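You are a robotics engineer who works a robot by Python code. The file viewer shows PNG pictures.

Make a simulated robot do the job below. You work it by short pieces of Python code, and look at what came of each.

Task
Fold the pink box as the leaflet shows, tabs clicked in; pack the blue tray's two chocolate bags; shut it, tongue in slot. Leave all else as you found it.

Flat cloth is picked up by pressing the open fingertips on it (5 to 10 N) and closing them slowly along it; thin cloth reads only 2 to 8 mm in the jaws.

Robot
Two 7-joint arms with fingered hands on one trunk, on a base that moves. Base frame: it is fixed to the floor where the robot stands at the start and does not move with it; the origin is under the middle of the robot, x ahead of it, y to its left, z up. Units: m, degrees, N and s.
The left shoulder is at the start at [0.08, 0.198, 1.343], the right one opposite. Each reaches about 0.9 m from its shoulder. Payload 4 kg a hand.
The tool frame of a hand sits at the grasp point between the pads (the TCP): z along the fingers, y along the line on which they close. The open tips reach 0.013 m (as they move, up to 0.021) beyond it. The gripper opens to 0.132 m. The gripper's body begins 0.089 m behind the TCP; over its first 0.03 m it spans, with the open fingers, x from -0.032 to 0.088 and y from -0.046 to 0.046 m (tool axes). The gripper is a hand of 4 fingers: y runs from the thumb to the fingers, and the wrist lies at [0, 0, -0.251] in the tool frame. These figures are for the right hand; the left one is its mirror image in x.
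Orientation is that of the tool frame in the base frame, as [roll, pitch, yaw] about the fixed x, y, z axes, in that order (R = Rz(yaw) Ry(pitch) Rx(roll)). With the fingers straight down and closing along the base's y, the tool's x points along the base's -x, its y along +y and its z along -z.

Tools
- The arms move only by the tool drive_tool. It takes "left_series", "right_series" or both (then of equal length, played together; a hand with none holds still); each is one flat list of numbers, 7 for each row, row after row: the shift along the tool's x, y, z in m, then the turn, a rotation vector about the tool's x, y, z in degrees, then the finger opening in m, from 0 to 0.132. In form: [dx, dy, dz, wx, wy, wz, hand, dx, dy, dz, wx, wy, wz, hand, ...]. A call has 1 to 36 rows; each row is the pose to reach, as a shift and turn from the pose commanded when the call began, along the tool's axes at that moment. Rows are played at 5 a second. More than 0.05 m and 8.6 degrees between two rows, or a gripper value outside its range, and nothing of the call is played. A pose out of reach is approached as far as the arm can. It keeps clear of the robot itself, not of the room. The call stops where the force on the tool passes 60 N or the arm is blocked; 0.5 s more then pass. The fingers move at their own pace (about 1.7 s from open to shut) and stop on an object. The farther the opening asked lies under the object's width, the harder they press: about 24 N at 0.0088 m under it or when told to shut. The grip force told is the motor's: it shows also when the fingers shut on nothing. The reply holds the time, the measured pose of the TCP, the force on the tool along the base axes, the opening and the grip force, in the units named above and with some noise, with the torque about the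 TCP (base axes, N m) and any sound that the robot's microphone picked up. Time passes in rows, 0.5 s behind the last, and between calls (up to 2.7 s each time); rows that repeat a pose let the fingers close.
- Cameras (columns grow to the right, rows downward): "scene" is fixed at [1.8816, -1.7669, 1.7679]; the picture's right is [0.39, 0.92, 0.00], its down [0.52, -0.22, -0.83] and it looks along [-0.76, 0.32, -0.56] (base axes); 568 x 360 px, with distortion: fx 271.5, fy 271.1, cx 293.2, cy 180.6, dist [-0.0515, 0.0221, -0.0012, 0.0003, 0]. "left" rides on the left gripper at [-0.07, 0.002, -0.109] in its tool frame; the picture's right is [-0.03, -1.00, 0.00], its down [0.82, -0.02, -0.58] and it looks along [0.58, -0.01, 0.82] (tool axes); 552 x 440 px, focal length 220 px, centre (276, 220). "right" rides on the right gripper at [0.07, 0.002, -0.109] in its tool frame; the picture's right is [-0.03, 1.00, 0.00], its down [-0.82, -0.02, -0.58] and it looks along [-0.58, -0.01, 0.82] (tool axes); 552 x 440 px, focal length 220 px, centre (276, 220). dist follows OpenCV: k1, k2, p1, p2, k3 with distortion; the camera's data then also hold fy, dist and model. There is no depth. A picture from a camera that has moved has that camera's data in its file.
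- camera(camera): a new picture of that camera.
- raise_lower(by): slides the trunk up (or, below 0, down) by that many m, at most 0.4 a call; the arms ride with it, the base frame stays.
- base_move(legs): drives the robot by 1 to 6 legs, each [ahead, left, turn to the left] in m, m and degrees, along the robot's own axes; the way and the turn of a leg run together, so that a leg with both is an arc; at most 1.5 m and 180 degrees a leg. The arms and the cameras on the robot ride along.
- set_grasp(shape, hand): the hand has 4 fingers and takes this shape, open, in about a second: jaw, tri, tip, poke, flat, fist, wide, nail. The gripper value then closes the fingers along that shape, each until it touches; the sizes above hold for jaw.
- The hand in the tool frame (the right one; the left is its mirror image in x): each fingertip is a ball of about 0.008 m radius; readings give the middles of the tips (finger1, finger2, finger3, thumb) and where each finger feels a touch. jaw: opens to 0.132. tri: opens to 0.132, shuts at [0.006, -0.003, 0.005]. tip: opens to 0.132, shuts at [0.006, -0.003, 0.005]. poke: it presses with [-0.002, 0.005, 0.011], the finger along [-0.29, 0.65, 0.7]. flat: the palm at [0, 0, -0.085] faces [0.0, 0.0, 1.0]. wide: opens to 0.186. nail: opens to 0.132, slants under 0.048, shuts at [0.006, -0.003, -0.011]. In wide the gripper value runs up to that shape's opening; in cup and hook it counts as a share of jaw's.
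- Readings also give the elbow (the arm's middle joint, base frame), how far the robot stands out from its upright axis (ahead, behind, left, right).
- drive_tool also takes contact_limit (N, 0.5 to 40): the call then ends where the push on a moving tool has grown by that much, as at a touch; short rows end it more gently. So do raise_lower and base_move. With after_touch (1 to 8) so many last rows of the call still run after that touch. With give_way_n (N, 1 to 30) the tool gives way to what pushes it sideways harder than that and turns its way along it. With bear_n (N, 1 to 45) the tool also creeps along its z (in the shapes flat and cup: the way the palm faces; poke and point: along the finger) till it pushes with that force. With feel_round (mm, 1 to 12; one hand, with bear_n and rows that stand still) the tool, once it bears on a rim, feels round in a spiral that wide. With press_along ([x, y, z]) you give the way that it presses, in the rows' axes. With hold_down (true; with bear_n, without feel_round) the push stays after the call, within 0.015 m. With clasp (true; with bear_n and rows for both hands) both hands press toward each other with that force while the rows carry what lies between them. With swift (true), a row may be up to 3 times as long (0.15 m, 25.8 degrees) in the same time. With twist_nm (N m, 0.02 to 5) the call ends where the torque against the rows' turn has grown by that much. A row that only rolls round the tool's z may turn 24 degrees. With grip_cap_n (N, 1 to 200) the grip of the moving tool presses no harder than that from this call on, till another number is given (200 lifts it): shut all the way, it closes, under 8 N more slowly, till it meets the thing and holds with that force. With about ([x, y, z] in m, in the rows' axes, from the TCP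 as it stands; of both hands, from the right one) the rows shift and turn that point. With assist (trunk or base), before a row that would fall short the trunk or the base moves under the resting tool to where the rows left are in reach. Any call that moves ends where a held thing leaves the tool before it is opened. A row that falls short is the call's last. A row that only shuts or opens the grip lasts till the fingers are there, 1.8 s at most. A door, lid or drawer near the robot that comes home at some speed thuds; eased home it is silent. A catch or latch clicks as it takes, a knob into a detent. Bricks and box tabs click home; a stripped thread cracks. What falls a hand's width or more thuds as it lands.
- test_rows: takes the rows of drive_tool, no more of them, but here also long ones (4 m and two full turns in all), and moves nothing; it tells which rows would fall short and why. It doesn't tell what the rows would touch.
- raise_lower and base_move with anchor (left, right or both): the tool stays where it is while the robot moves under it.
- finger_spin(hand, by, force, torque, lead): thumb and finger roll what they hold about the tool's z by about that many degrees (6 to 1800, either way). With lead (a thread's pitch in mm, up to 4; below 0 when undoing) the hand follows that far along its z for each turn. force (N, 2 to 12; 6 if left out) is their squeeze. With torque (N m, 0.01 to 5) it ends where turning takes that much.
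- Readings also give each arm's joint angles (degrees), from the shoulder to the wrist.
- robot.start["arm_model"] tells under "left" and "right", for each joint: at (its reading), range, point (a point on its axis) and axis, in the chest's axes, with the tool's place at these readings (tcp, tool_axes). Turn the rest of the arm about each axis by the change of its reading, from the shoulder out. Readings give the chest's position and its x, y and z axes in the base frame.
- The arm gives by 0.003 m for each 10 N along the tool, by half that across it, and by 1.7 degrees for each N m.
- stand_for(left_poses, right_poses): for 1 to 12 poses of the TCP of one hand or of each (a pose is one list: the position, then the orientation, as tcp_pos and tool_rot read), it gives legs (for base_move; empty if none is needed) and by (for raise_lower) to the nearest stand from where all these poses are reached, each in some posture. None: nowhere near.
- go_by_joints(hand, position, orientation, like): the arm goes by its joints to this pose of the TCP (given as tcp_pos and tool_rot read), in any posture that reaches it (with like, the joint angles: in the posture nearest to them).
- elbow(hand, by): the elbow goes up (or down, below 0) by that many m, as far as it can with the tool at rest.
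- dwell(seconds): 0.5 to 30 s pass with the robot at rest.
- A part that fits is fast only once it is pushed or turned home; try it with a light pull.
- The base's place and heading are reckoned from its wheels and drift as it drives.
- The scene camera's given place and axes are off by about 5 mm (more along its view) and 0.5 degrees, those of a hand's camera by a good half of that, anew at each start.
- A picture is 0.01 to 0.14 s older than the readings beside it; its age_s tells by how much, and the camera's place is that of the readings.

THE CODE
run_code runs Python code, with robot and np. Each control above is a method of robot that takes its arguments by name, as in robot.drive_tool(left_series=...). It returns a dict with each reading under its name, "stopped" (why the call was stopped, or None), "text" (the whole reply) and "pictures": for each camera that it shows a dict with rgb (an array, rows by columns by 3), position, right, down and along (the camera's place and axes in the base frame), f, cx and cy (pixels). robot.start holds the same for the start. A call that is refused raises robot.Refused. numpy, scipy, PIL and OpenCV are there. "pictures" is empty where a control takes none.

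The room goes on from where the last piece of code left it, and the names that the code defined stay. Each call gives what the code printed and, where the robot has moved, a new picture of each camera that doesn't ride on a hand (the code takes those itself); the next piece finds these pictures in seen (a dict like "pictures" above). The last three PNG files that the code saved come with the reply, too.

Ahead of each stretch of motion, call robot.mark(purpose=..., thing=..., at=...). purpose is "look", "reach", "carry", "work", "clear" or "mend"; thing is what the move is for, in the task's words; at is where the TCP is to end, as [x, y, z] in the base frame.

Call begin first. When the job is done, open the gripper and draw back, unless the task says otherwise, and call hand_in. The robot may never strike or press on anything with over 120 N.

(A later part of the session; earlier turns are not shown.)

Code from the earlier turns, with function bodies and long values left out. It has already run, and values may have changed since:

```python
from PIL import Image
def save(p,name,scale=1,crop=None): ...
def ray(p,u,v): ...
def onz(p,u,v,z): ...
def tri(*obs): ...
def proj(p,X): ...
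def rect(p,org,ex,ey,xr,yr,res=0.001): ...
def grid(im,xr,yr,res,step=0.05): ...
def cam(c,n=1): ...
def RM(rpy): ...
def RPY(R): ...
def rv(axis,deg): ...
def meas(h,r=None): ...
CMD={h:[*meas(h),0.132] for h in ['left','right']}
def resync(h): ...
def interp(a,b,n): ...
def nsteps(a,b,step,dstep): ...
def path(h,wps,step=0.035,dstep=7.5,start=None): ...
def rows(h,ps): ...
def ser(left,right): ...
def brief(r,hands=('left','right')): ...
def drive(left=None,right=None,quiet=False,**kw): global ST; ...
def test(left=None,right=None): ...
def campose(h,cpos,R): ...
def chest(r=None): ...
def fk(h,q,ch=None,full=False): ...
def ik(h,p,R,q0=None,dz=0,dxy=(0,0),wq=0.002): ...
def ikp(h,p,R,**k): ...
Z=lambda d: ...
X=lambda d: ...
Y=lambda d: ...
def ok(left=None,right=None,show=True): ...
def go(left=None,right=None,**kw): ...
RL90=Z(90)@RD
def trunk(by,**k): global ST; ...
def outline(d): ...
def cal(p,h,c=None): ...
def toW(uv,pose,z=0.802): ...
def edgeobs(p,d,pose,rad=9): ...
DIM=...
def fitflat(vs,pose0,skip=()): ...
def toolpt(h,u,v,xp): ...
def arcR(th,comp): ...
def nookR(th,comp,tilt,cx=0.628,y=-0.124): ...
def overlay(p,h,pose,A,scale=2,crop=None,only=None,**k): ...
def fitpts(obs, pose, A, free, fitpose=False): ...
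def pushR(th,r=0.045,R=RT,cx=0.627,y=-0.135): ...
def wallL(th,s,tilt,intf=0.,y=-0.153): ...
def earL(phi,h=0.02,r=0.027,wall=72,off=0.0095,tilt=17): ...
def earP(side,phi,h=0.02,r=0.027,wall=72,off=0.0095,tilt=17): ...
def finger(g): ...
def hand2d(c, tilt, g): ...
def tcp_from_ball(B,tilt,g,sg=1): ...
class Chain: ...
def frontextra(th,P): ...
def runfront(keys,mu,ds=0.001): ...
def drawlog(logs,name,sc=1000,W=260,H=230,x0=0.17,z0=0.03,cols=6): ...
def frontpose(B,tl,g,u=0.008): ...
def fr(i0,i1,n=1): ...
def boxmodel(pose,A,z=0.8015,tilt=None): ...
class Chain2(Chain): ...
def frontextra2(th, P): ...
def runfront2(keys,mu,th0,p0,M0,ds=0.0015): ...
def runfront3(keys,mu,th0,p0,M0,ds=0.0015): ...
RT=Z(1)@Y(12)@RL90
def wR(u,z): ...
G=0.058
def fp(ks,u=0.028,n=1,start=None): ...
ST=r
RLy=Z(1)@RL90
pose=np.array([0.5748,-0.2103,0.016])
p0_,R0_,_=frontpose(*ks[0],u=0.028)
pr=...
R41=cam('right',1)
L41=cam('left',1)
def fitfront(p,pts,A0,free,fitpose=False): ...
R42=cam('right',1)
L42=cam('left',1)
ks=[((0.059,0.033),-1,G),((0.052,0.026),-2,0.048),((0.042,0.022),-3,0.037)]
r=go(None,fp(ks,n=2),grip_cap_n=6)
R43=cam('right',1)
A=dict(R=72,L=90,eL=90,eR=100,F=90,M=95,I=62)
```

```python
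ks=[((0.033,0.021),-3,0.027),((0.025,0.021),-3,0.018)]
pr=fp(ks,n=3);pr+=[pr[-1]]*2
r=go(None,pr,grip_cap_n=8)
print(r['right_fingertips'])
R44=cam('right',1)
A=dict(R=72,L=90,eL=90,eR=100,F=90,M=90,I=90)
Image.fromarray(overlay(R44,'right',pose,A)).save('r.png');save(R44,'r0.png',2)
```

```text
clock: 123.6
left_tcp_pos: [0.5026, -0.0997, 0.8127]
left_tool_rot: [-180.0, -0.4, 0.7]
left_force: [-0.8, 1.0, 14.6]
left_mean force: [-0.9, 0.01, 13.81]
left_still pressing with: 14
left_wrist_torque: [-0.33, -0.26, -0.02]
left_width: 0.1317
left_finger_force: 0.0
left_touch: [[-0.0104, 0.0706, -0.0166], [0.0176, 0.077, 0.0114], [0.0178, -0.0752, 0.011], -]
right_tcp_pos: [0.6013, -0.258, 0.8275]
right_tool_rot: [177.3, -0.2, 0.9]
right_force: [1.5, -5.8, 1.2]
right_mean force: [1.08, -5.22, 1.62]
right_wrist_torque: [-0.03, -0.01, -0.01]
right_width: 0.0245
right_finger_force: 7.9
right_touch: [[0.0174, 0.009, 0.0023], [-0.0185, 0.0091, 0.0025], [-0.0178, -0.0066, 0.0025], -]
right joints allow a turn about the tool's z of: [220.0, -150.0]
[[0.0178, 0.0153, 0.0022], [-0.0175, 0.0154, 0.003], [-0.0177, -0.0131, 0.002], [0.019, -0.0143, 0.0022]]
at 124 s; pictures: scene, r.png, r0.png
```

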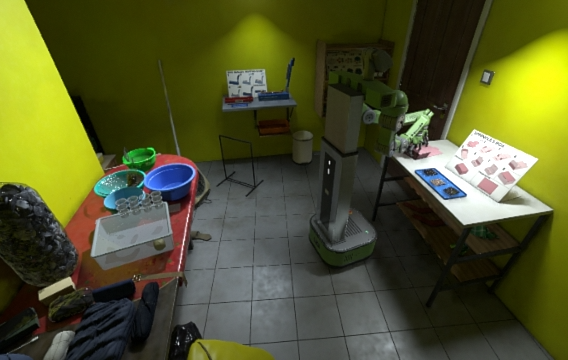

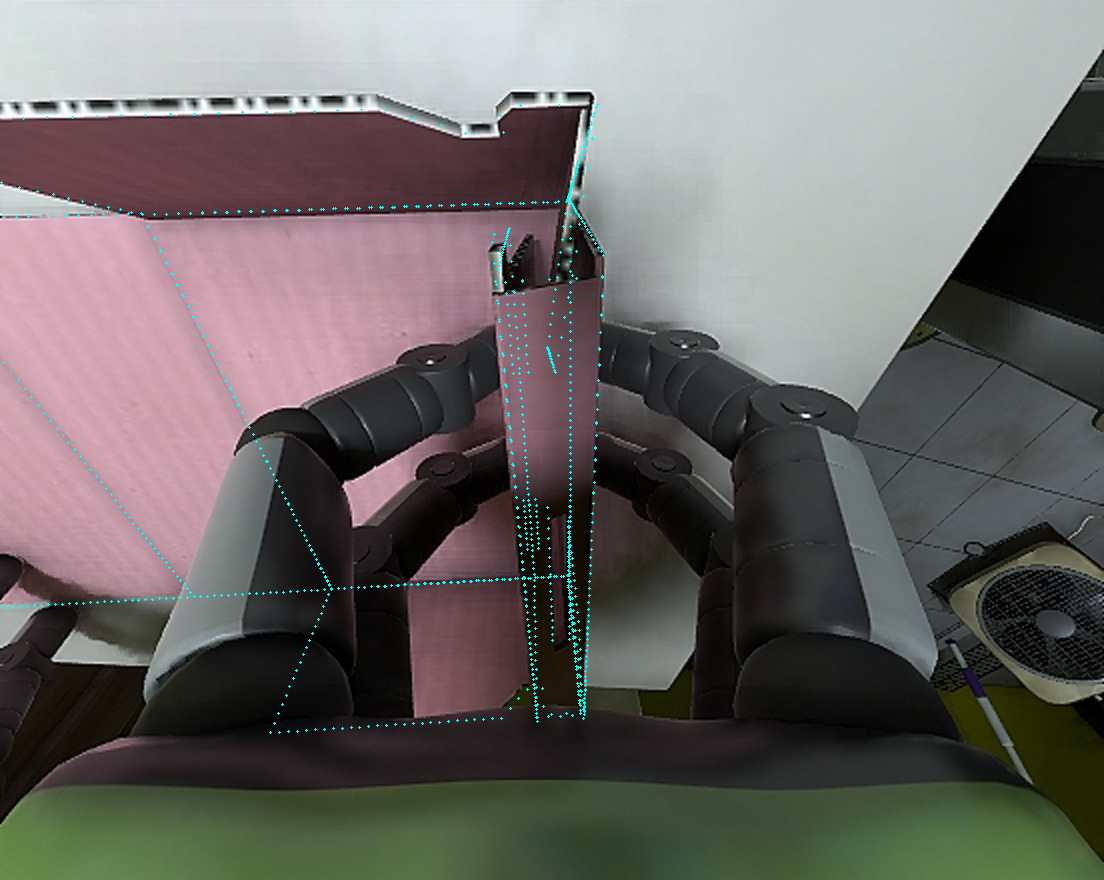

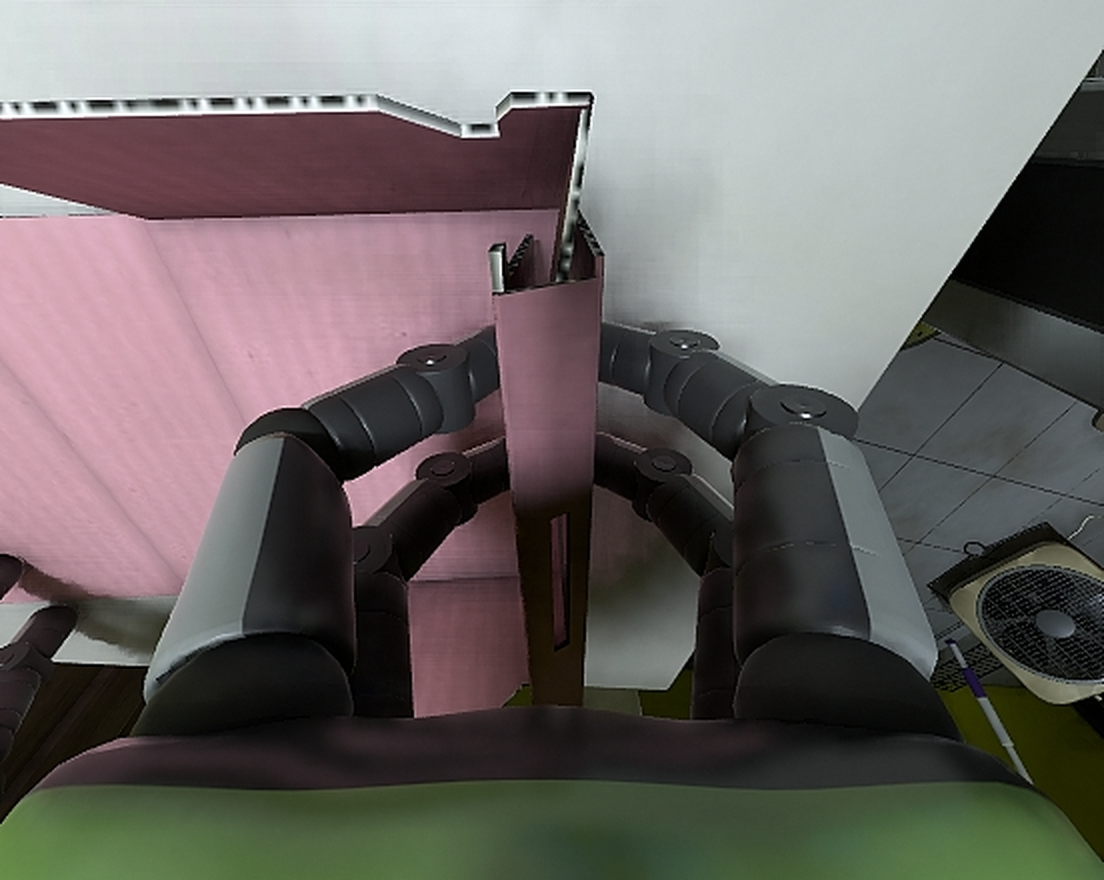

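```python
R44=cam('right',6);save(R44,'r0.png',9,(215,35,325,175))
L44=cam('left',3);save(L44,'l.png',2)
a,pz=fitfront(R44,[('F',1,579,215),('F',2,603,254),('M',1,598,279),('M',2,497,293),('I',3,531,234),('R',7,591,95),('R',2,378,100),('R',0,148,217),('slot',1,568,512),('slot',2,553,516),('slot',0,567,643),('slot',3,555,650)],dict(A,P=0.5),['P','F','M','I','R'],True)
Image.fromarray(overlay(R44,'right',pz,a)).save('r.png')
```

```text
{'R': 70.5, 'L': 90.0, 'eL': 90.0, 'eR': 100.0, 'F': 90.0, 'M': 78.3, 'I': 107.0, 'P': 0.4} [ 0.5741 -0.2108  0.0213] 5.9
at 124 s; pictures: r0.png, l.png, r.png
```

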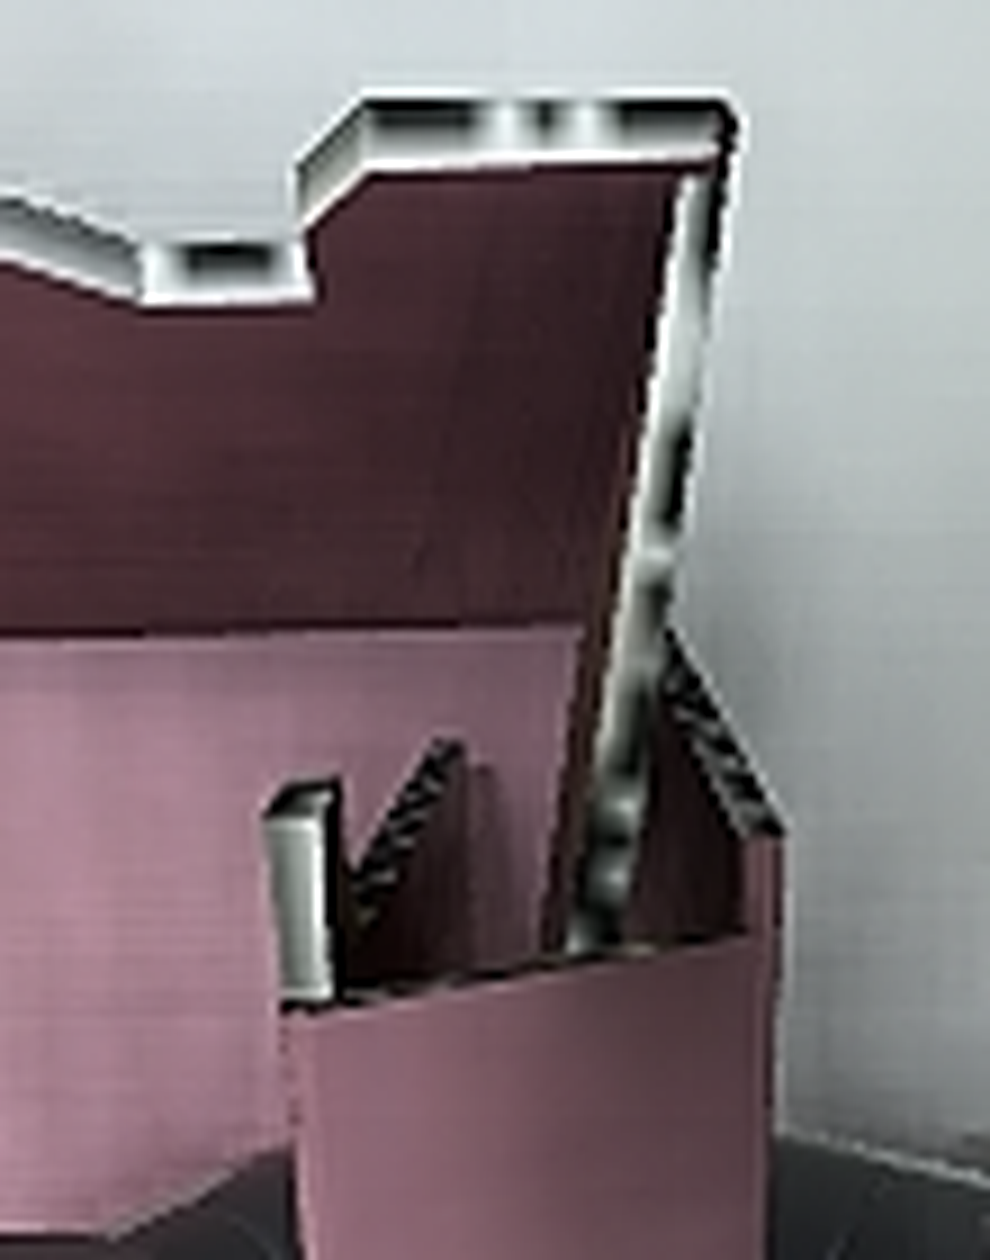

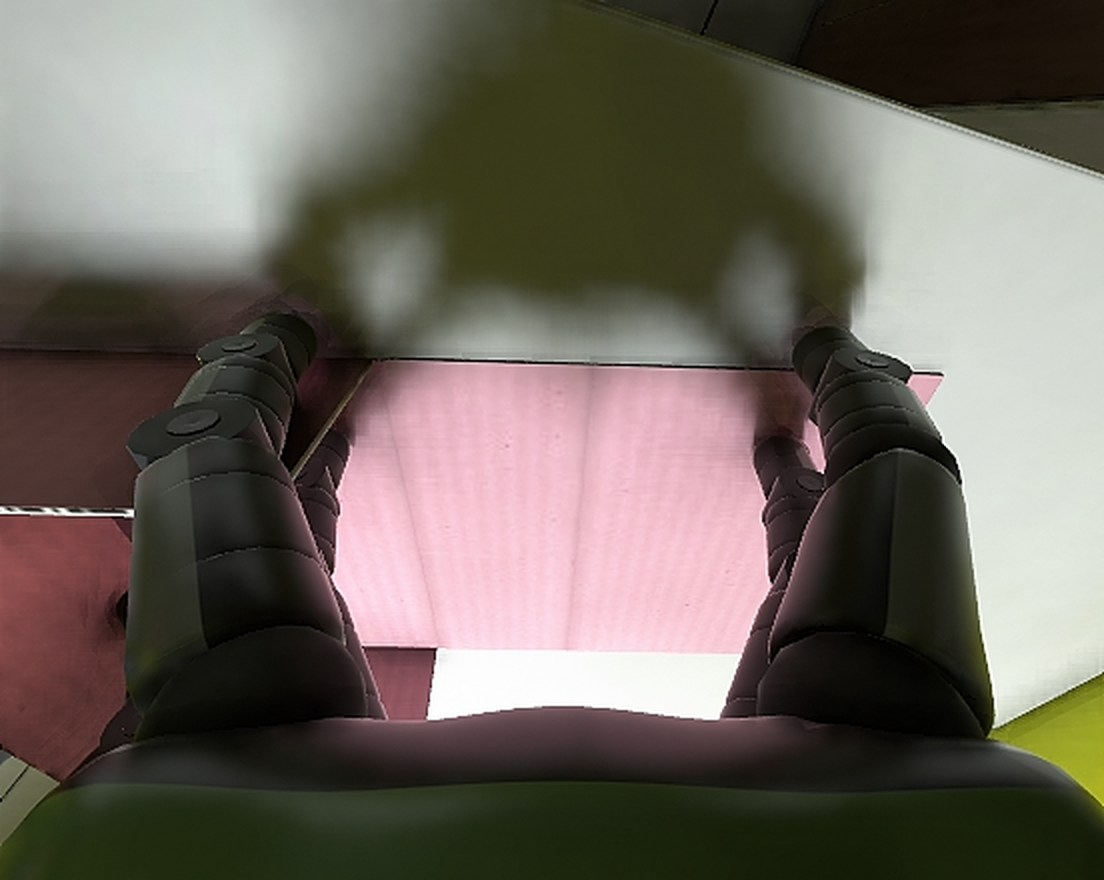

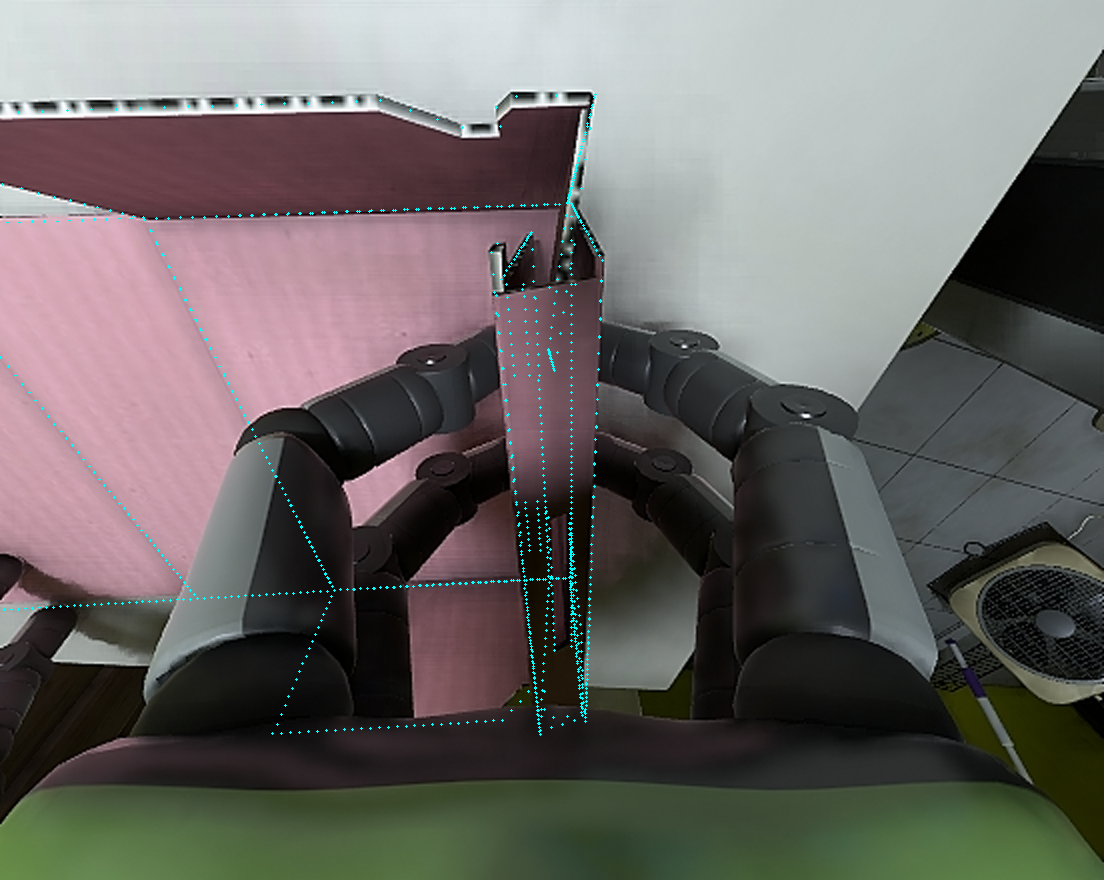

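```python
pose=np.array([0.574,-0.2106,0.017])
def zp(h,u,s,z,g,ty=12,tx=0):
    sg=1 if h=='right' else -1
    R=Z(np.degrees(pose[2]))@Y(sg*ty)@X(tx)@RL90 if True else None
    B=toW([sg*u,-DIM['D']/2+s],pose,0.801+z)[0]
    return B-R@np.array([-sg*0.018,-(g/2+0.008),0.005]),R,g
G=0.062
robot.mark(purpose="mend",thing="pink box, right side wall and front wall",at=list(zp('right',0.0536,0.058,0.05,G)[0]))
pr=path('right',[(*zp('right',0.010,0.040,0.024,0.04,0.01,-2),1),(*zp('right',0.010,0.058,0.04,G,1),2),(*zp('right',0.012,0.060,0.080,G,4),2),
   (*zp('right',0.05,0.060,0.088,G,9),1),(*zp('right',0.082,0.060,0.084,G,14),1),(*zp('right',0.082,0.060,0.053,G,14),2),(*zp('right',0.066,0.060,0.052,G,13),2),(*zp('right',0.0535,0.060,0.051,G,12),2)])
r=go(None,pr,grip_cap_n=5)
R45=cam('right',2);L45=cam('left',1)
A=dict(R=90,L=90,eL=90,eR=95,F=88,M=70,I=62)
Image.fromarray(overlay(R45,'right',pose,A)).save('r.png');save(R45,'r0.png',2);save(L45,'l.png',2)
```

```text
clock: 126.7
left_tcp_pos: [0.5036, -0.0996, 0.8135]
left_tool_rot: [-179.8, -0.5, 0.7]
left_force: [-2.3, -1.6, 15.0]
left_still pressing with: 14
left_wrist_torque: [-0.21, -0.29, -0.09]
left_width: 0.1308
left_finger_force: 0.0
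left_touch: [[-0.0131, 0.0754, 0.0066], [0.0173, 0.0766, 0.0108], [0.0173, -0.0756, 0.0122], -]
right_tcp_pos: [0.6461, -0.2434, 0.8531]
right_tool_rot: [-179.5, 12.1, 1.3]
right_force: [0.8, 0.1, 0.4]
right_wrist_torque: [0.0, 0.01, -0.02]
right_width: 0.0627
right_finger_force: 0.2
right_touch: [-, -, -, [0.0117, -0.0396, 0.0062]]
right joints allow a turn about the tool's z of: [230.0, -130.0]
at 127 s; pictures: scene, r.png, r0.png, l.png
```

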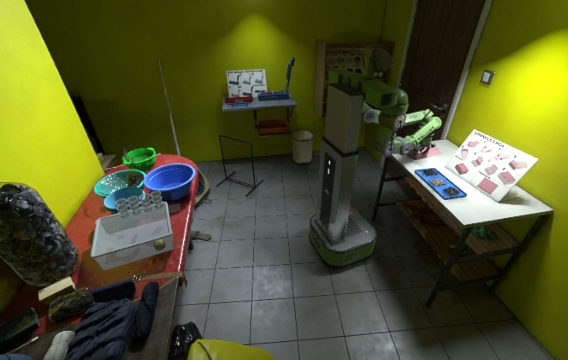

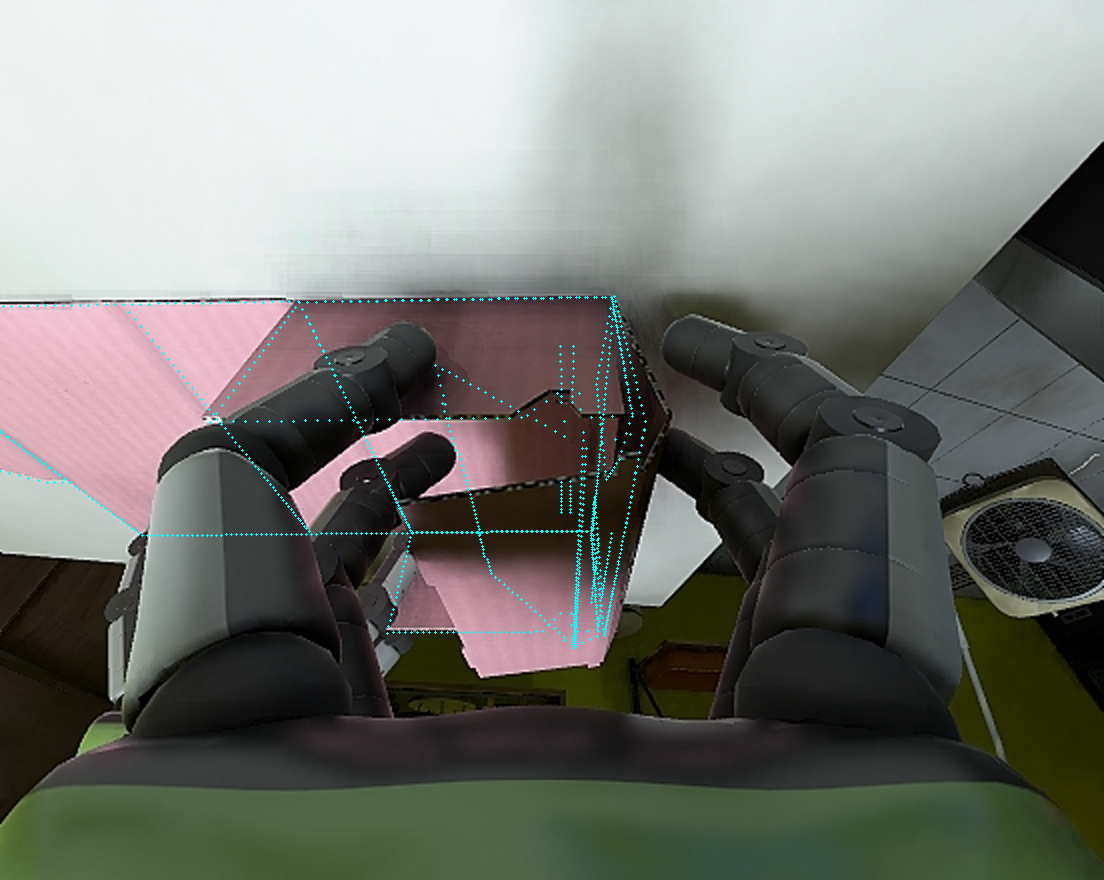

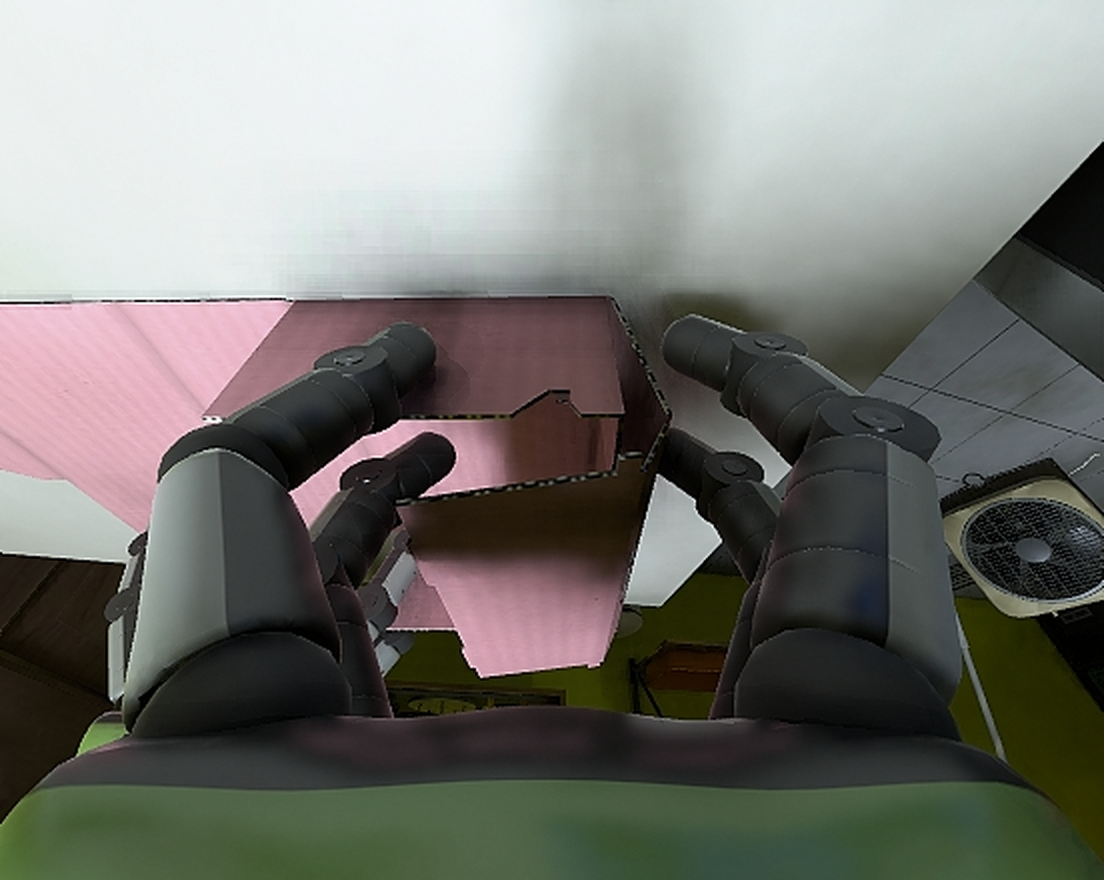

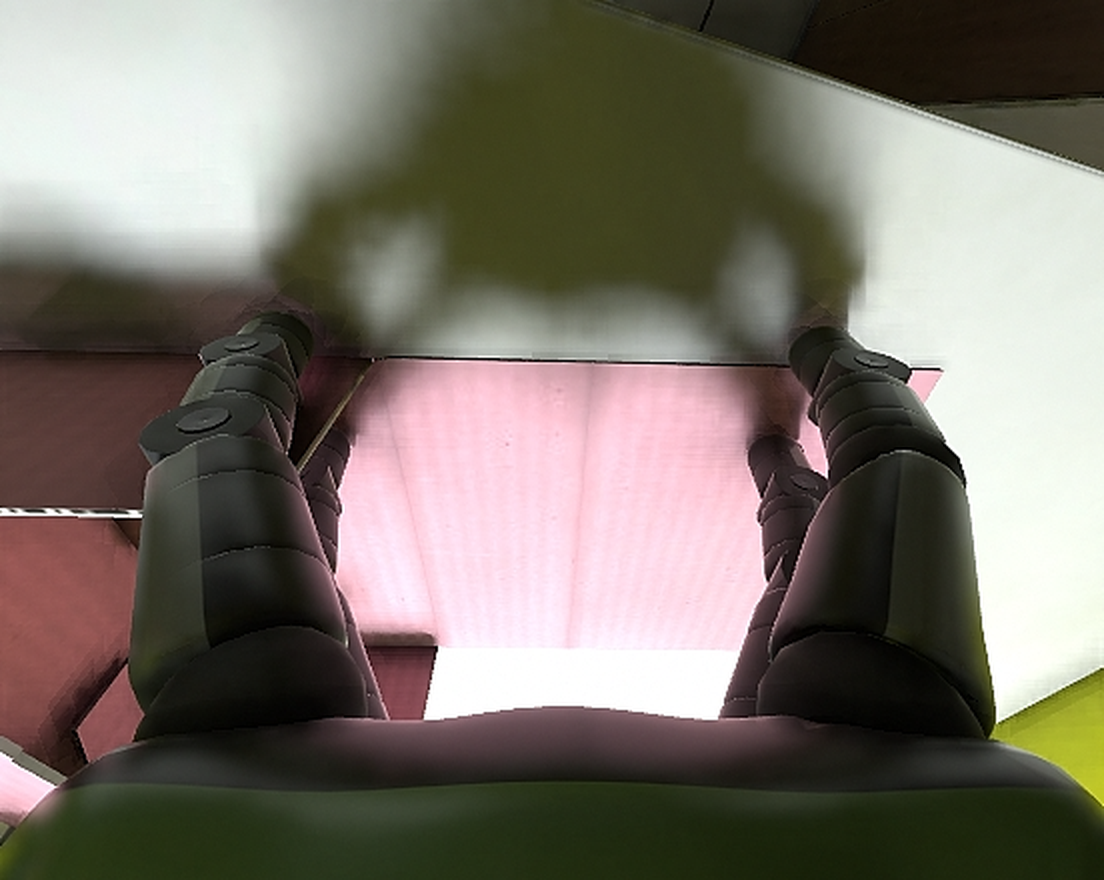

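```python
a,pz=fitfront(R45,[('F',1,612,296),('F',2,669,414),('M',2,646,467),('I',2,616,470),('I',12,481,677),('I',15,603,663),('R',1,203,416),('R',7,623,414),('R',0,292,300)],dict(A,F=78,M=45,I=55),['F','M','I','R'],True)
m=boxmodel(pz,a);print([(np.round(m[k][i]-[0,-0.2668,0.801],4)) for k,i in (('F',2),('M',2),('I',3))])
Image.fromarray(overlay(R45,'right',pz,a)).save('r.png')
```

```text
{'R': 90.1, 'L': 90.0, 'eL': 90.0, 'eR': 95.0, 'F': 80.5, 'M': 38.7, 'I': 53.6} [ 0.5751 -0.209   0.0198] 1.7
[array([ 0.6562, -0.0078,  0.0626]), array([0.6528, 0.0004, 0.0775]), array([0.6491, 0.0604, 0.0851])]
at 127 s; pictures: r.png
```

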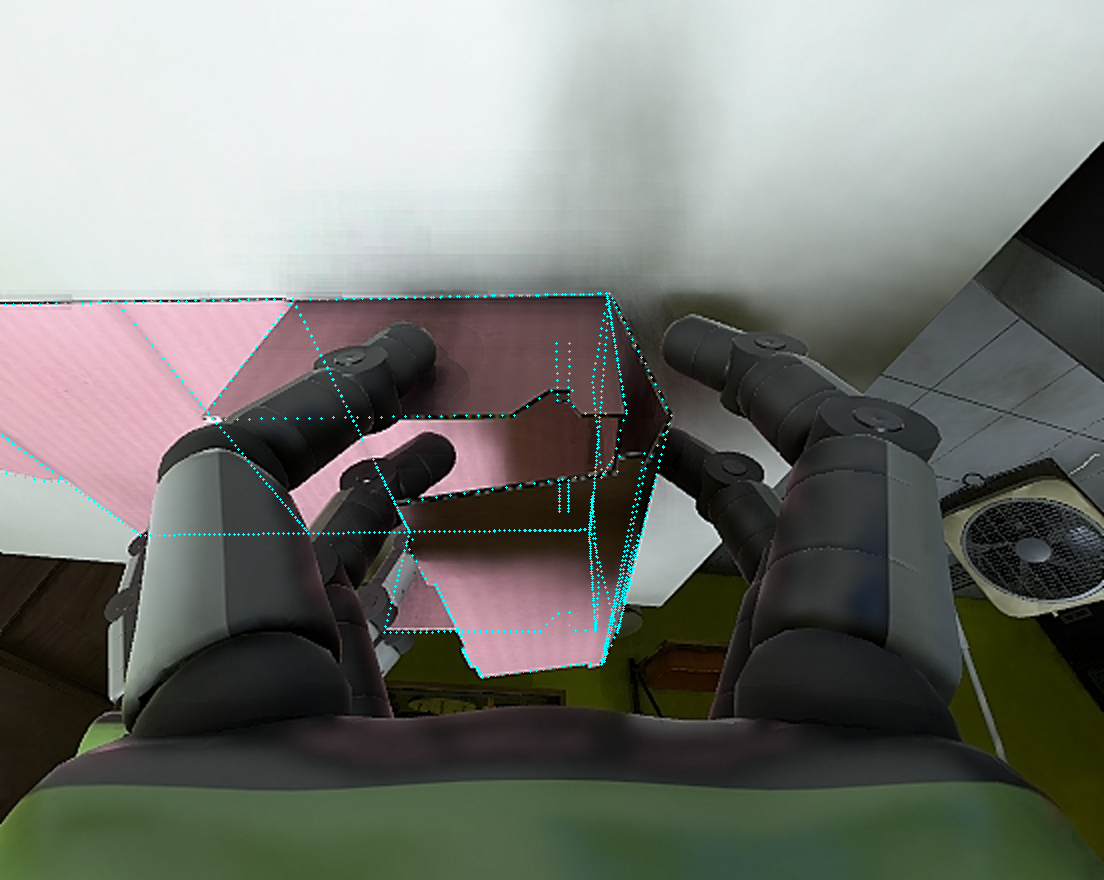

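```python
pose=np.array([0.5748,-0.2095,0.019])
def zr(ks,n=1,start=None,h='right'): return path(h,[(*zp(h,u,s,z,g,ty,tx),k[6] if len(k)>6 else n) for k in ks for (u,s,z,g,ty,tx) in [k[:6]]],start=start)
robot.mark(purpose="work",thing="pink box, roll the inner wall down",at=list(zp('right',0.0535,0.026,0.03,0.019)[0]))
ks=[(0.058,0.078,0.055,0.084,10,3,3),(0.065,0.078,0.078,0.088,8,14,2),(0.069,0.068,0.101,0.088,6,27,2),(0.070,0.052,0.099,0.070,6,31,3),(0.070,0.054,0.085,0.060,6,26,2),(0.0705,0.058,0.068,0.056,6,16,2),(0.0705,0.058,0.052,0.056,6,6,2)]
r=go(None,zr(ks),grip_cap_n=3)
print(r['right_fingertips'])
R46=cam('right',1)
A=dict(R=72,L=90,eL=90,eR=95,F=88,M=75,I=55)
Image.fromarray(overlay(R46,'right',pose,A)).save('r.png');save(R46,'r0.png',2)
```

```text
clock: 130.5
left_tcp_pos: [0.5025, -0.0995, 0.8137]
left_tool_rot: [-179.9, -0.5, 0.7]
left_force: [-1.0, -0.6, 12.5]
left_still pressing with: 14
left_wrist_torque: [-0.33, -0.26, -0.03]
left_width: 0.1308
left_finger_force: 0.0
left_touch: [[-0.0149, 0.0744, 0.0091], [0.0161, 0.078, 0.011], [0.0185, -0.0743, 0.0118], -]
right_tcp_pos: [0.6622, -0.2423, 0.8536]
right_tool_rot: [-173.6, 5.9, 1.5]
right_force: [-0.1, 0.6, 1.3]
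right_wrist_torque: [0.01, 0.01, 0.02]
right_width: 0.0555
right_finger_force: 0.1
right_touch: [-, -, [-0.0179, -0.0311, 0.0112], -]
right joints allow a turn about the tool's z of: [230.0, -140.0]
[[0.0179, 0.0357, 0.0063], [-0.018, 0.0354, 0.0065], [-0.0172, -0.0355, 0.0044], [0.0171, -0.0361, 0.0045]]
at 130 s; pictures: scene, r.png, r0.png
```

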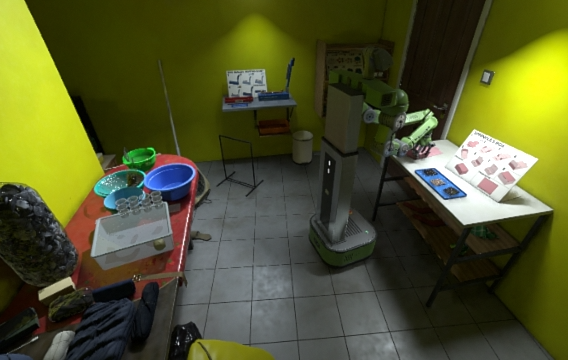

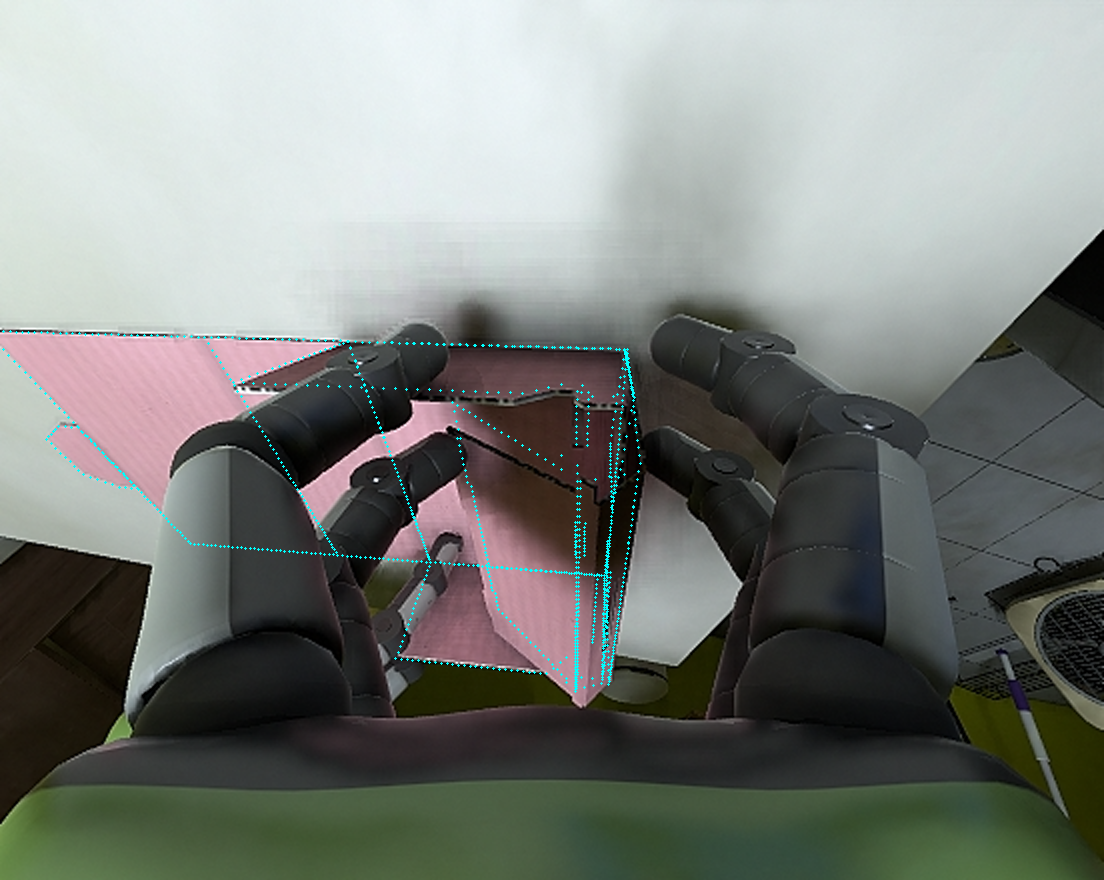

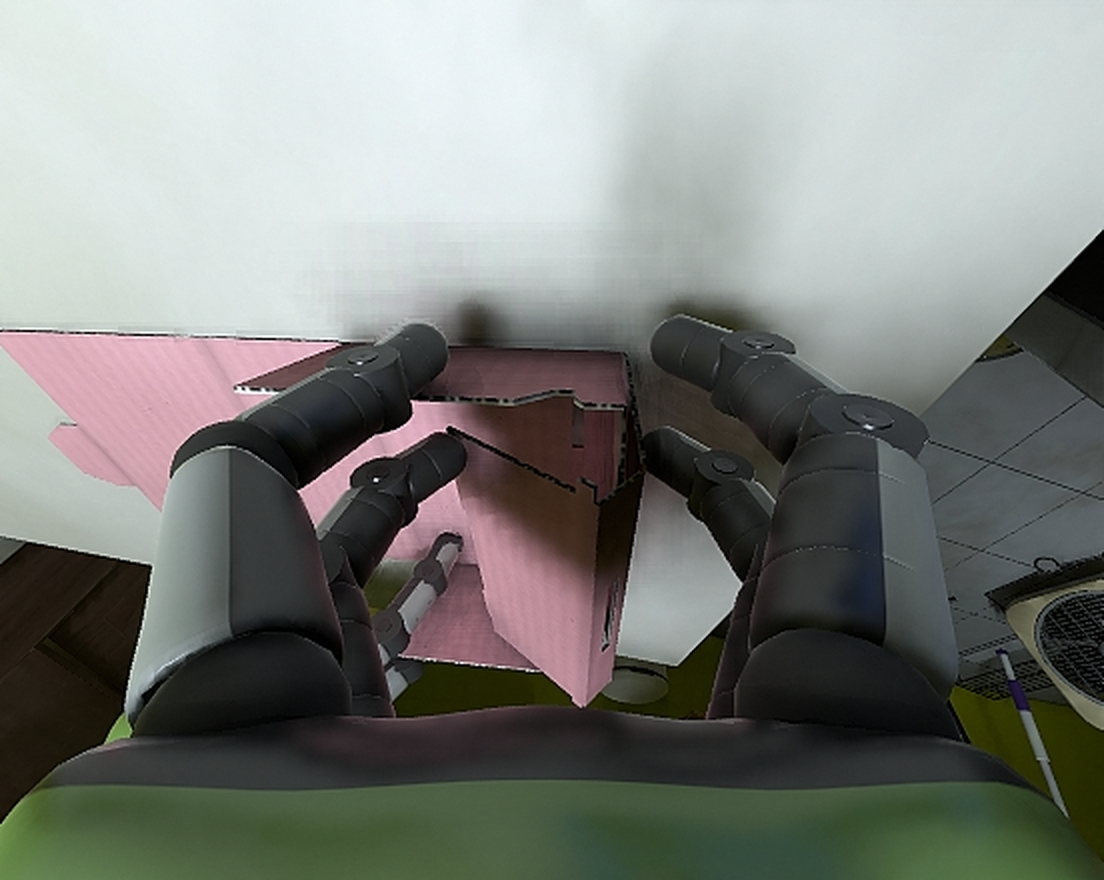

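```python
ks=[(0.062,0.057,0.049,0.056,9,4,2),(0.0538,0.056,0.045,0.056,12,1,2),(0.0538,0.048,0.038,0.044,12,0,3),(0.0538,0.040,0.034,0.034,12,0,3)]
r=go(None,zr(ks),grip_cap_n=3,quiet=True)
print(r['right_force'],r['right_fingertips'],r['right_finger_force'])
R47=cam('right',1)
A=dict(R=90,L=90,eL=90,eR=95,F=89,M=62,I=95)
Image.fromarray(overlay(R47,'right',pose,A)).save('r.png')
def lp(so,zo,g,ty,tx,uo=0.0892):
    # left hand, placed by its outer far fingertip
    R=Z(np.degrees(pose[2]))@Y(-ty)@X(tx)@RL90
    B=toW([-uo,-DIM['D']/2+so],pose,0.801+zo)[0]
    return B-R@np.array([-0.018,-(g/2+0.008),0.005]),R,g
def balls(h,P_):
    p,R,g=P_;out={}
    for n,(x,y) in dict(x_front=(0.018,1),nx_front=(-0.018,1),x_far=(0.018,-1),nx_far=(-0.018,-1)).items():
        b=p+R@np.array([x,y*(g/2+0.008),0.005]);d=Z(-np.degrees(pose[2]))@(b-[pose[0],pose[1],0.801]);out[n]=np.round(d+[0,DIM['D']/2,0],4)
    return out
for k in [(0.076,0.056,0.05,20,-17),(0.075,0.044,0.05,20,-17)]: print(balls('left',lp(*k)))
resync('left')
pl=path('left',[([0.5025,-0.105,0.83],RLy,0.125,1),([0.5025,-0.138,0.845],Z(1)@Y(-3)@RL90,0.06,5),(*lp(0.104,0.046,0.05,12,-8),2),(*lp(0.100,0.054,0.05,20,-22),2),(*lp(0.075,0.055,0.05,20,-22),2)])
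for P_ in pl: print({k:list(v) for k,v in balls('left',P_).items() if k in('nx_front','nx_far','x_front')} if False else [tuple(float(x) for x in balls('left',P_)[k]) for k in ('nx_front','nx_far','x_front')])
test(pl,None)
```

```text
[0.1, -0.9, 0.1] [[0.018, 0.0215, 0.0045], [-0.0181, 0.0238, 0.005], [-0.0184, -0.024, 0.0052], [0.0181, -0.0233, 0.0041]] 2.5
{'x_front': array([-0.062 ,  0.0129,  0.0864]), 'nx_front': array([-0.0958,  0.0129,  0.0741]), 'x_far': array([-0.0554,  0.076 ,  0.0683]), 'nx_far': array([-0.0892,  0.076 ,  0.056 ])}
{'x_front': array([-0.062 ,  0.0119,  0.0744]), 'nx_front': array([-0.0958,  0.0119,  0.0621]), 'x_far': array([-0.0554,  0.075 ,  0.0563]), 'nx_far': array([-0.0892,  0.075 ,  0.044 ])}
[(-0.0884, 0.0921, 0.024), (-0.0882, 0.2331, 0.024), (-0.0524, 0.0921, 0.024)]
[(-0.0885, 0.092, 0.0268), (-0.0883, 0.22, 0.0268), (-0.0525, 0.092, 0.0272)]
[(-0.0885, 0.0919, 0.0296), (-0.0884, 0.2069, 0.0296), (-0.0525, 0.0919, 0.0304)]
[(-0.0886, 0.0918, 0.0324), (-0.0884, 0.1938, 0.0324), (-0.0526, 0.0918, 0.0336)]
[(-0.0886, 0.0917, 0.0353), (-0.0885, 0.1807, 0.0353), (-0.0527, 0.0917, 0.0368)]
[(-0.0887, 0.0916, 0.0381), (-0.0886, 0.1676, 0.0381), (-0.0528, 0.0916, 0.0399)]
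[(-0.0899, 0.0651, 0.0467), (-0.089, 0.1359, 0.0418), (-0.0542, 0.065, 0.0514)]
[(-0.0911, 0.0386, 0.055), (-0.0892, 0.104, 0.046), (-0.0559, 0.0386, 0.0625)]
[(-0.0943, 0.0386, 0.0662), (-0.0893, 0.1023, 0.0498), (-0.0597, 0.0384, 0.0761)]
[(-0.0977, 0.0388, 0.0772), (-0.0892, 0.1, 0.054), (-0.0638, 0.0388, 0.0895)]
[(-0.0977, 0.0263, 0.0777), (-0.0892, 0.0875, 0.0545), (-0.0638, 0.0263, 0.09)]
[(-0.0977, 0.0138, 0.0782), (-0.0892, 0.075, 0.055), (-0.0638, 0.0138, 0.0905)]
every row is in reach
left fingertips at the last pose, as now bent (base frame): [[0.475, -0.294, 0.886], [0.509, -0.293, 0.898], [0.524, -0.156, 0.845], [0.491, -0.157, 0.833]]
at 133 s; pictures: scene, r.png
```

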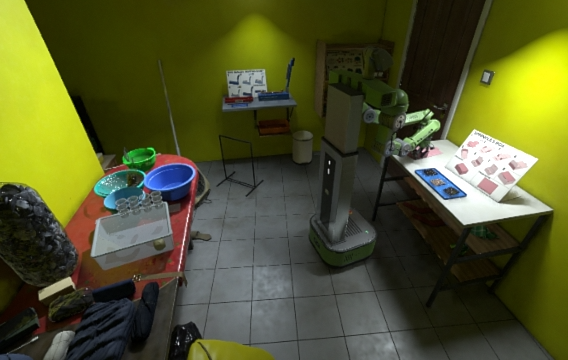

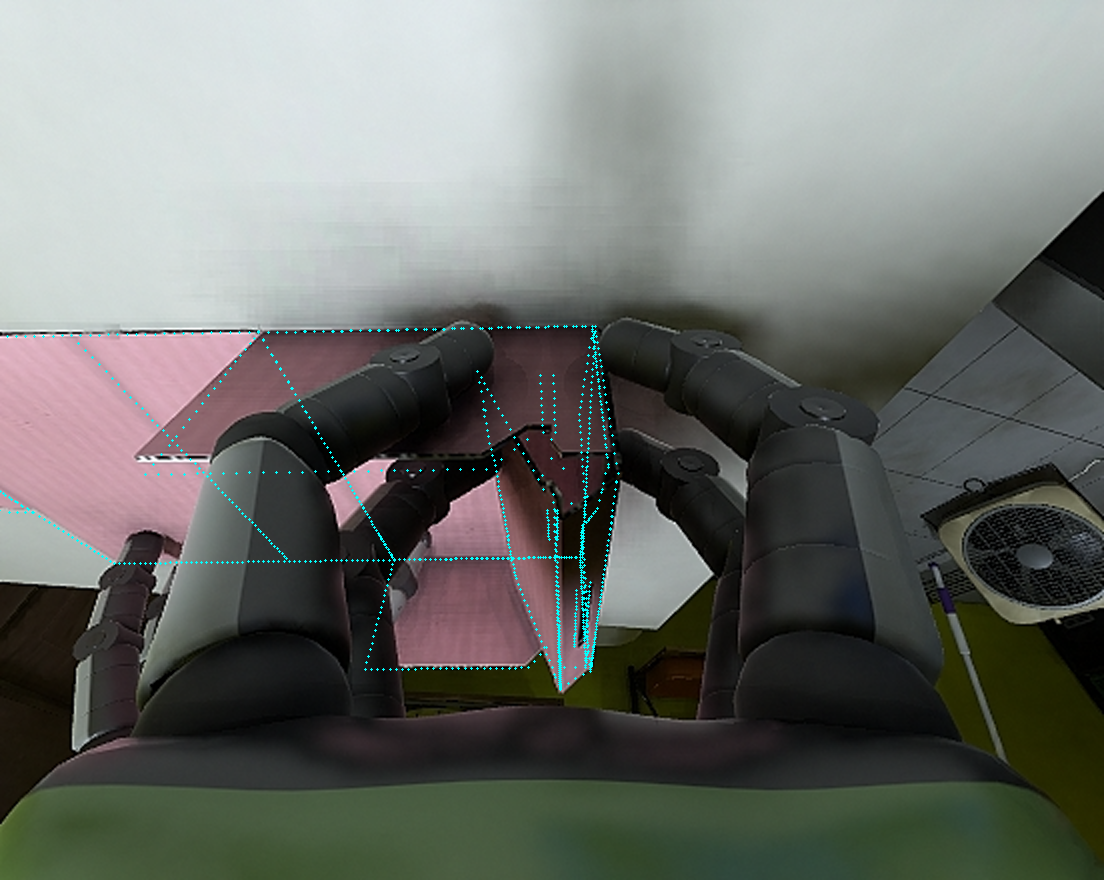

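```python
print(pose, DIM)
print(CMD)
print(pl)
pS=cam('scene','s.png') if False else None
```

```text
[ 0.5748 -0.2095  0.019 ] {'W': 0.1595, 'D': 0.1135, 'Hs': 0.061, 'E': np.float64(0.03871413692260555), 'Hf': 0.063, 'Rm': 0.017, 'Hi': 0.0605, 'Hb': 0.064, 'Ld': 0.1075, 'T': 0.0285, 'Wl': np.float64(0.16016833327239968), 'Wi': np.float64(0.14782059975570866)}
{'left': [array([ 0.5025, -0.0993,  0.8135]), array([[ 0.9999,  0.014 ,  0.0069],
       [ 0.014 , -0.9999,  0.0053],
       [ 0.007 , -0.0052, -1.    ]]), 0.132], 'right': [array([ 0.648 , -0.2499,  0.8361]), array([[ 0.978 ,  0.019 , -0.2079],
       [ 0.0186, -0.9998, -0.004 ],
       [-0.2079,  0.    , -0.9781]]), 0.034]}
[(array([ 0.5025, -0.105 ,  0.83  ]), array([[ 0.9998,  0.0175,  0.    ],
       [ 0.0175, -0.9998, -0.    ],
       [-0.    ,  0.    , -1.    ]]), 0.125), (array([ 0.5025, -0.1116,  0.833 ]), array([[ 0.9998,  0.0175,  0.0105],
       [ 0.0175, -0.9998,  0.0002],
       [ 0.0105,  0.    , -0.9999]]), 0.112), (array([ 0.5025, -0.1182,  0.836 ]), array([[ 0.9996,  0.0175,  0.0209],
       [ 0.0174, -0.9998,  0.0004],
       [ 0.0209,  0.    , -0.9998]]), 0.099), (array([ 0.5025, -0.1248,  0.839 ]), array([[ 0.9994,  0.0175,  0.0314],
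       [ 0.0174, -0.9998,  0.0005],
       [ 0.0314,  0.    , -0.9995]]), 0.086), (array([ 0.5025, -0.1314,  0.842 ]), array([[ 0.999 ,  0.0175,  0.0419],
       [ 0.0174, -0.9998,  0.0007],
       [ 0.0419,  0.    , -0.9991]]), 0.073), (array([ 0.5025, -0.138 ,  0.845 ]), array([[ 0.9985,  0.0175,  0.0523],
       [ 0.0174, -0.9998,  0.0009],
       [ 0.0523,  0.    , -0.9986]]), 0.06), (array([ 0.5017, -0.1668,  0.8525]), array([[ 0.9913,  0.0064,  0.1313],
       [ 0.0153, -0.9976, -0.0673],
       [ 0.1306,  0.0688, -0.9891]]), 0.055), (array([ 0.5009, -0.1956,  0.8601]), array([[ 0.978 , -0.0101,  0.2085],
       [ 0.0186, -0.9906, -0.1352],
       [ 0.2079,  0.1361, -0.9686]]), 0.05), (array([ 0.4987, -0.196 ,  0.8686]), array([[ 0.9612, -0.0569,  0.2701],
       [ 0.014 , -0.9672, -0.2537],
       [ 0.2756,  0.2477, -0.9288]]), 0.05), (array([ 0.4964, -0.1965,  0.8771]), array([[ 0.9395, -0.1105,  0.3242],
       [ 0.0179, -0.9295, -0.3685],
       [ 0.342 ,  0.352 , -0.8713]]), 0.05), (array([ 0.4967, -0.209 ,  0.8776]), array([[ 0.9395, -0.1105,  0.3242],
       [ 0.0179, -0.9295, -0.3685],
       [ 0.342 ,  0.352 , -0.8713]]), 0.05), (array([ 0.4969, -0.2215,  0.8781]), array([[ 0.9395, -0.1105,  0.3242],
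       [ 0.0179, -0.9295, -0.3685],
       [ 0.342 ,  0.352 , -0.8713]]), 0.05)]
at 133 s; pictures: none, as the robot has not moved
```

```python
pR=cam('right',3);pL=cam('left',3);pS=cam('scene',3)
save(pR,'r.png',2);save(pL,'l.png',2);save(pS,'s.png',3,(200,40,420,220))
print(ST['text'])
```

```text
clock: 133.0
left_tcp_pos: [0.5025, -0.0993, 0.8135]
left_tool_rot: [-179.7, -0.4, 0.8]
left_force: [-1.1, -1.3, 14.6]
left_still pressing with: 14
left_wrist_torque: [-0.29, -0.23, -0.03]
left_width: 0.1308
left_finger_force: 0.1
left_shape: jaw
left_fingertips: [[-0.0174, 0.0745, 0.0055], [0.0172, 0.0732, 0.0049], [0.0177, -0.074, 0.0061], [-0.018, -0.0745, 0.0045]]
left_touch: [[-0.0161, 0.0737, 0.0103], [0.0175, 0.0775, 0.0101], [0.018, -0.0743, 0.0114], -]
left_joint angles: [-12.9, 44.8, 16.5, 38.1, 137.8, 122.9, -29.1]
left_elbow: [0.432, -0.4005, 1.0517]
right_tcp_pos: [0.6486, -0.2481, 0.8385]
right_tool_rot: [-179.6, 11.8, 1.2]
right_force: [0.1, -0.9, 0.1]
right_wrist_torque: [0.0, 0.0, -0.05]
right_width: 0.0345
right_finger_force: 2.5
right_shape: jaw
right_fingertips: [[0.018, 0.0215, 0.0045], [-0.0181, 0.0238, 0.005], [-0.0184, -0.024, 0.0052], [0.0181, -0.0233, 0.0041]]
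right_touch: [-, [-0.019, 0.0178, 0.0052], [-0.0176, -0.0172, 0.0077], -]
right_joint angles: [-8.9, -9.3, 68.6, 53.6, 136.0, 143.2, -43.9]
right_elbow: [0.7462, -0.542, 1.0015]
right joints allow a turn about the tool's z of: [230.0, -140.0]
trunk travel left (down, up): [-0.627, 0.213]
robot x, y, heading: [0.5697, -0.7571, 90.2]
stands out: [0.741, 0.275, 0.279, 0.276]
chest position: [0.5689, -0.7546, 1.218]
chest axes: [[-0.004, 1.0, -0.0009], [-1.0, -0.004, 0.0003], [0.0003, 0.0009, 1.0]]
at 133 s; pictures: r.png, l.png, s.png
```

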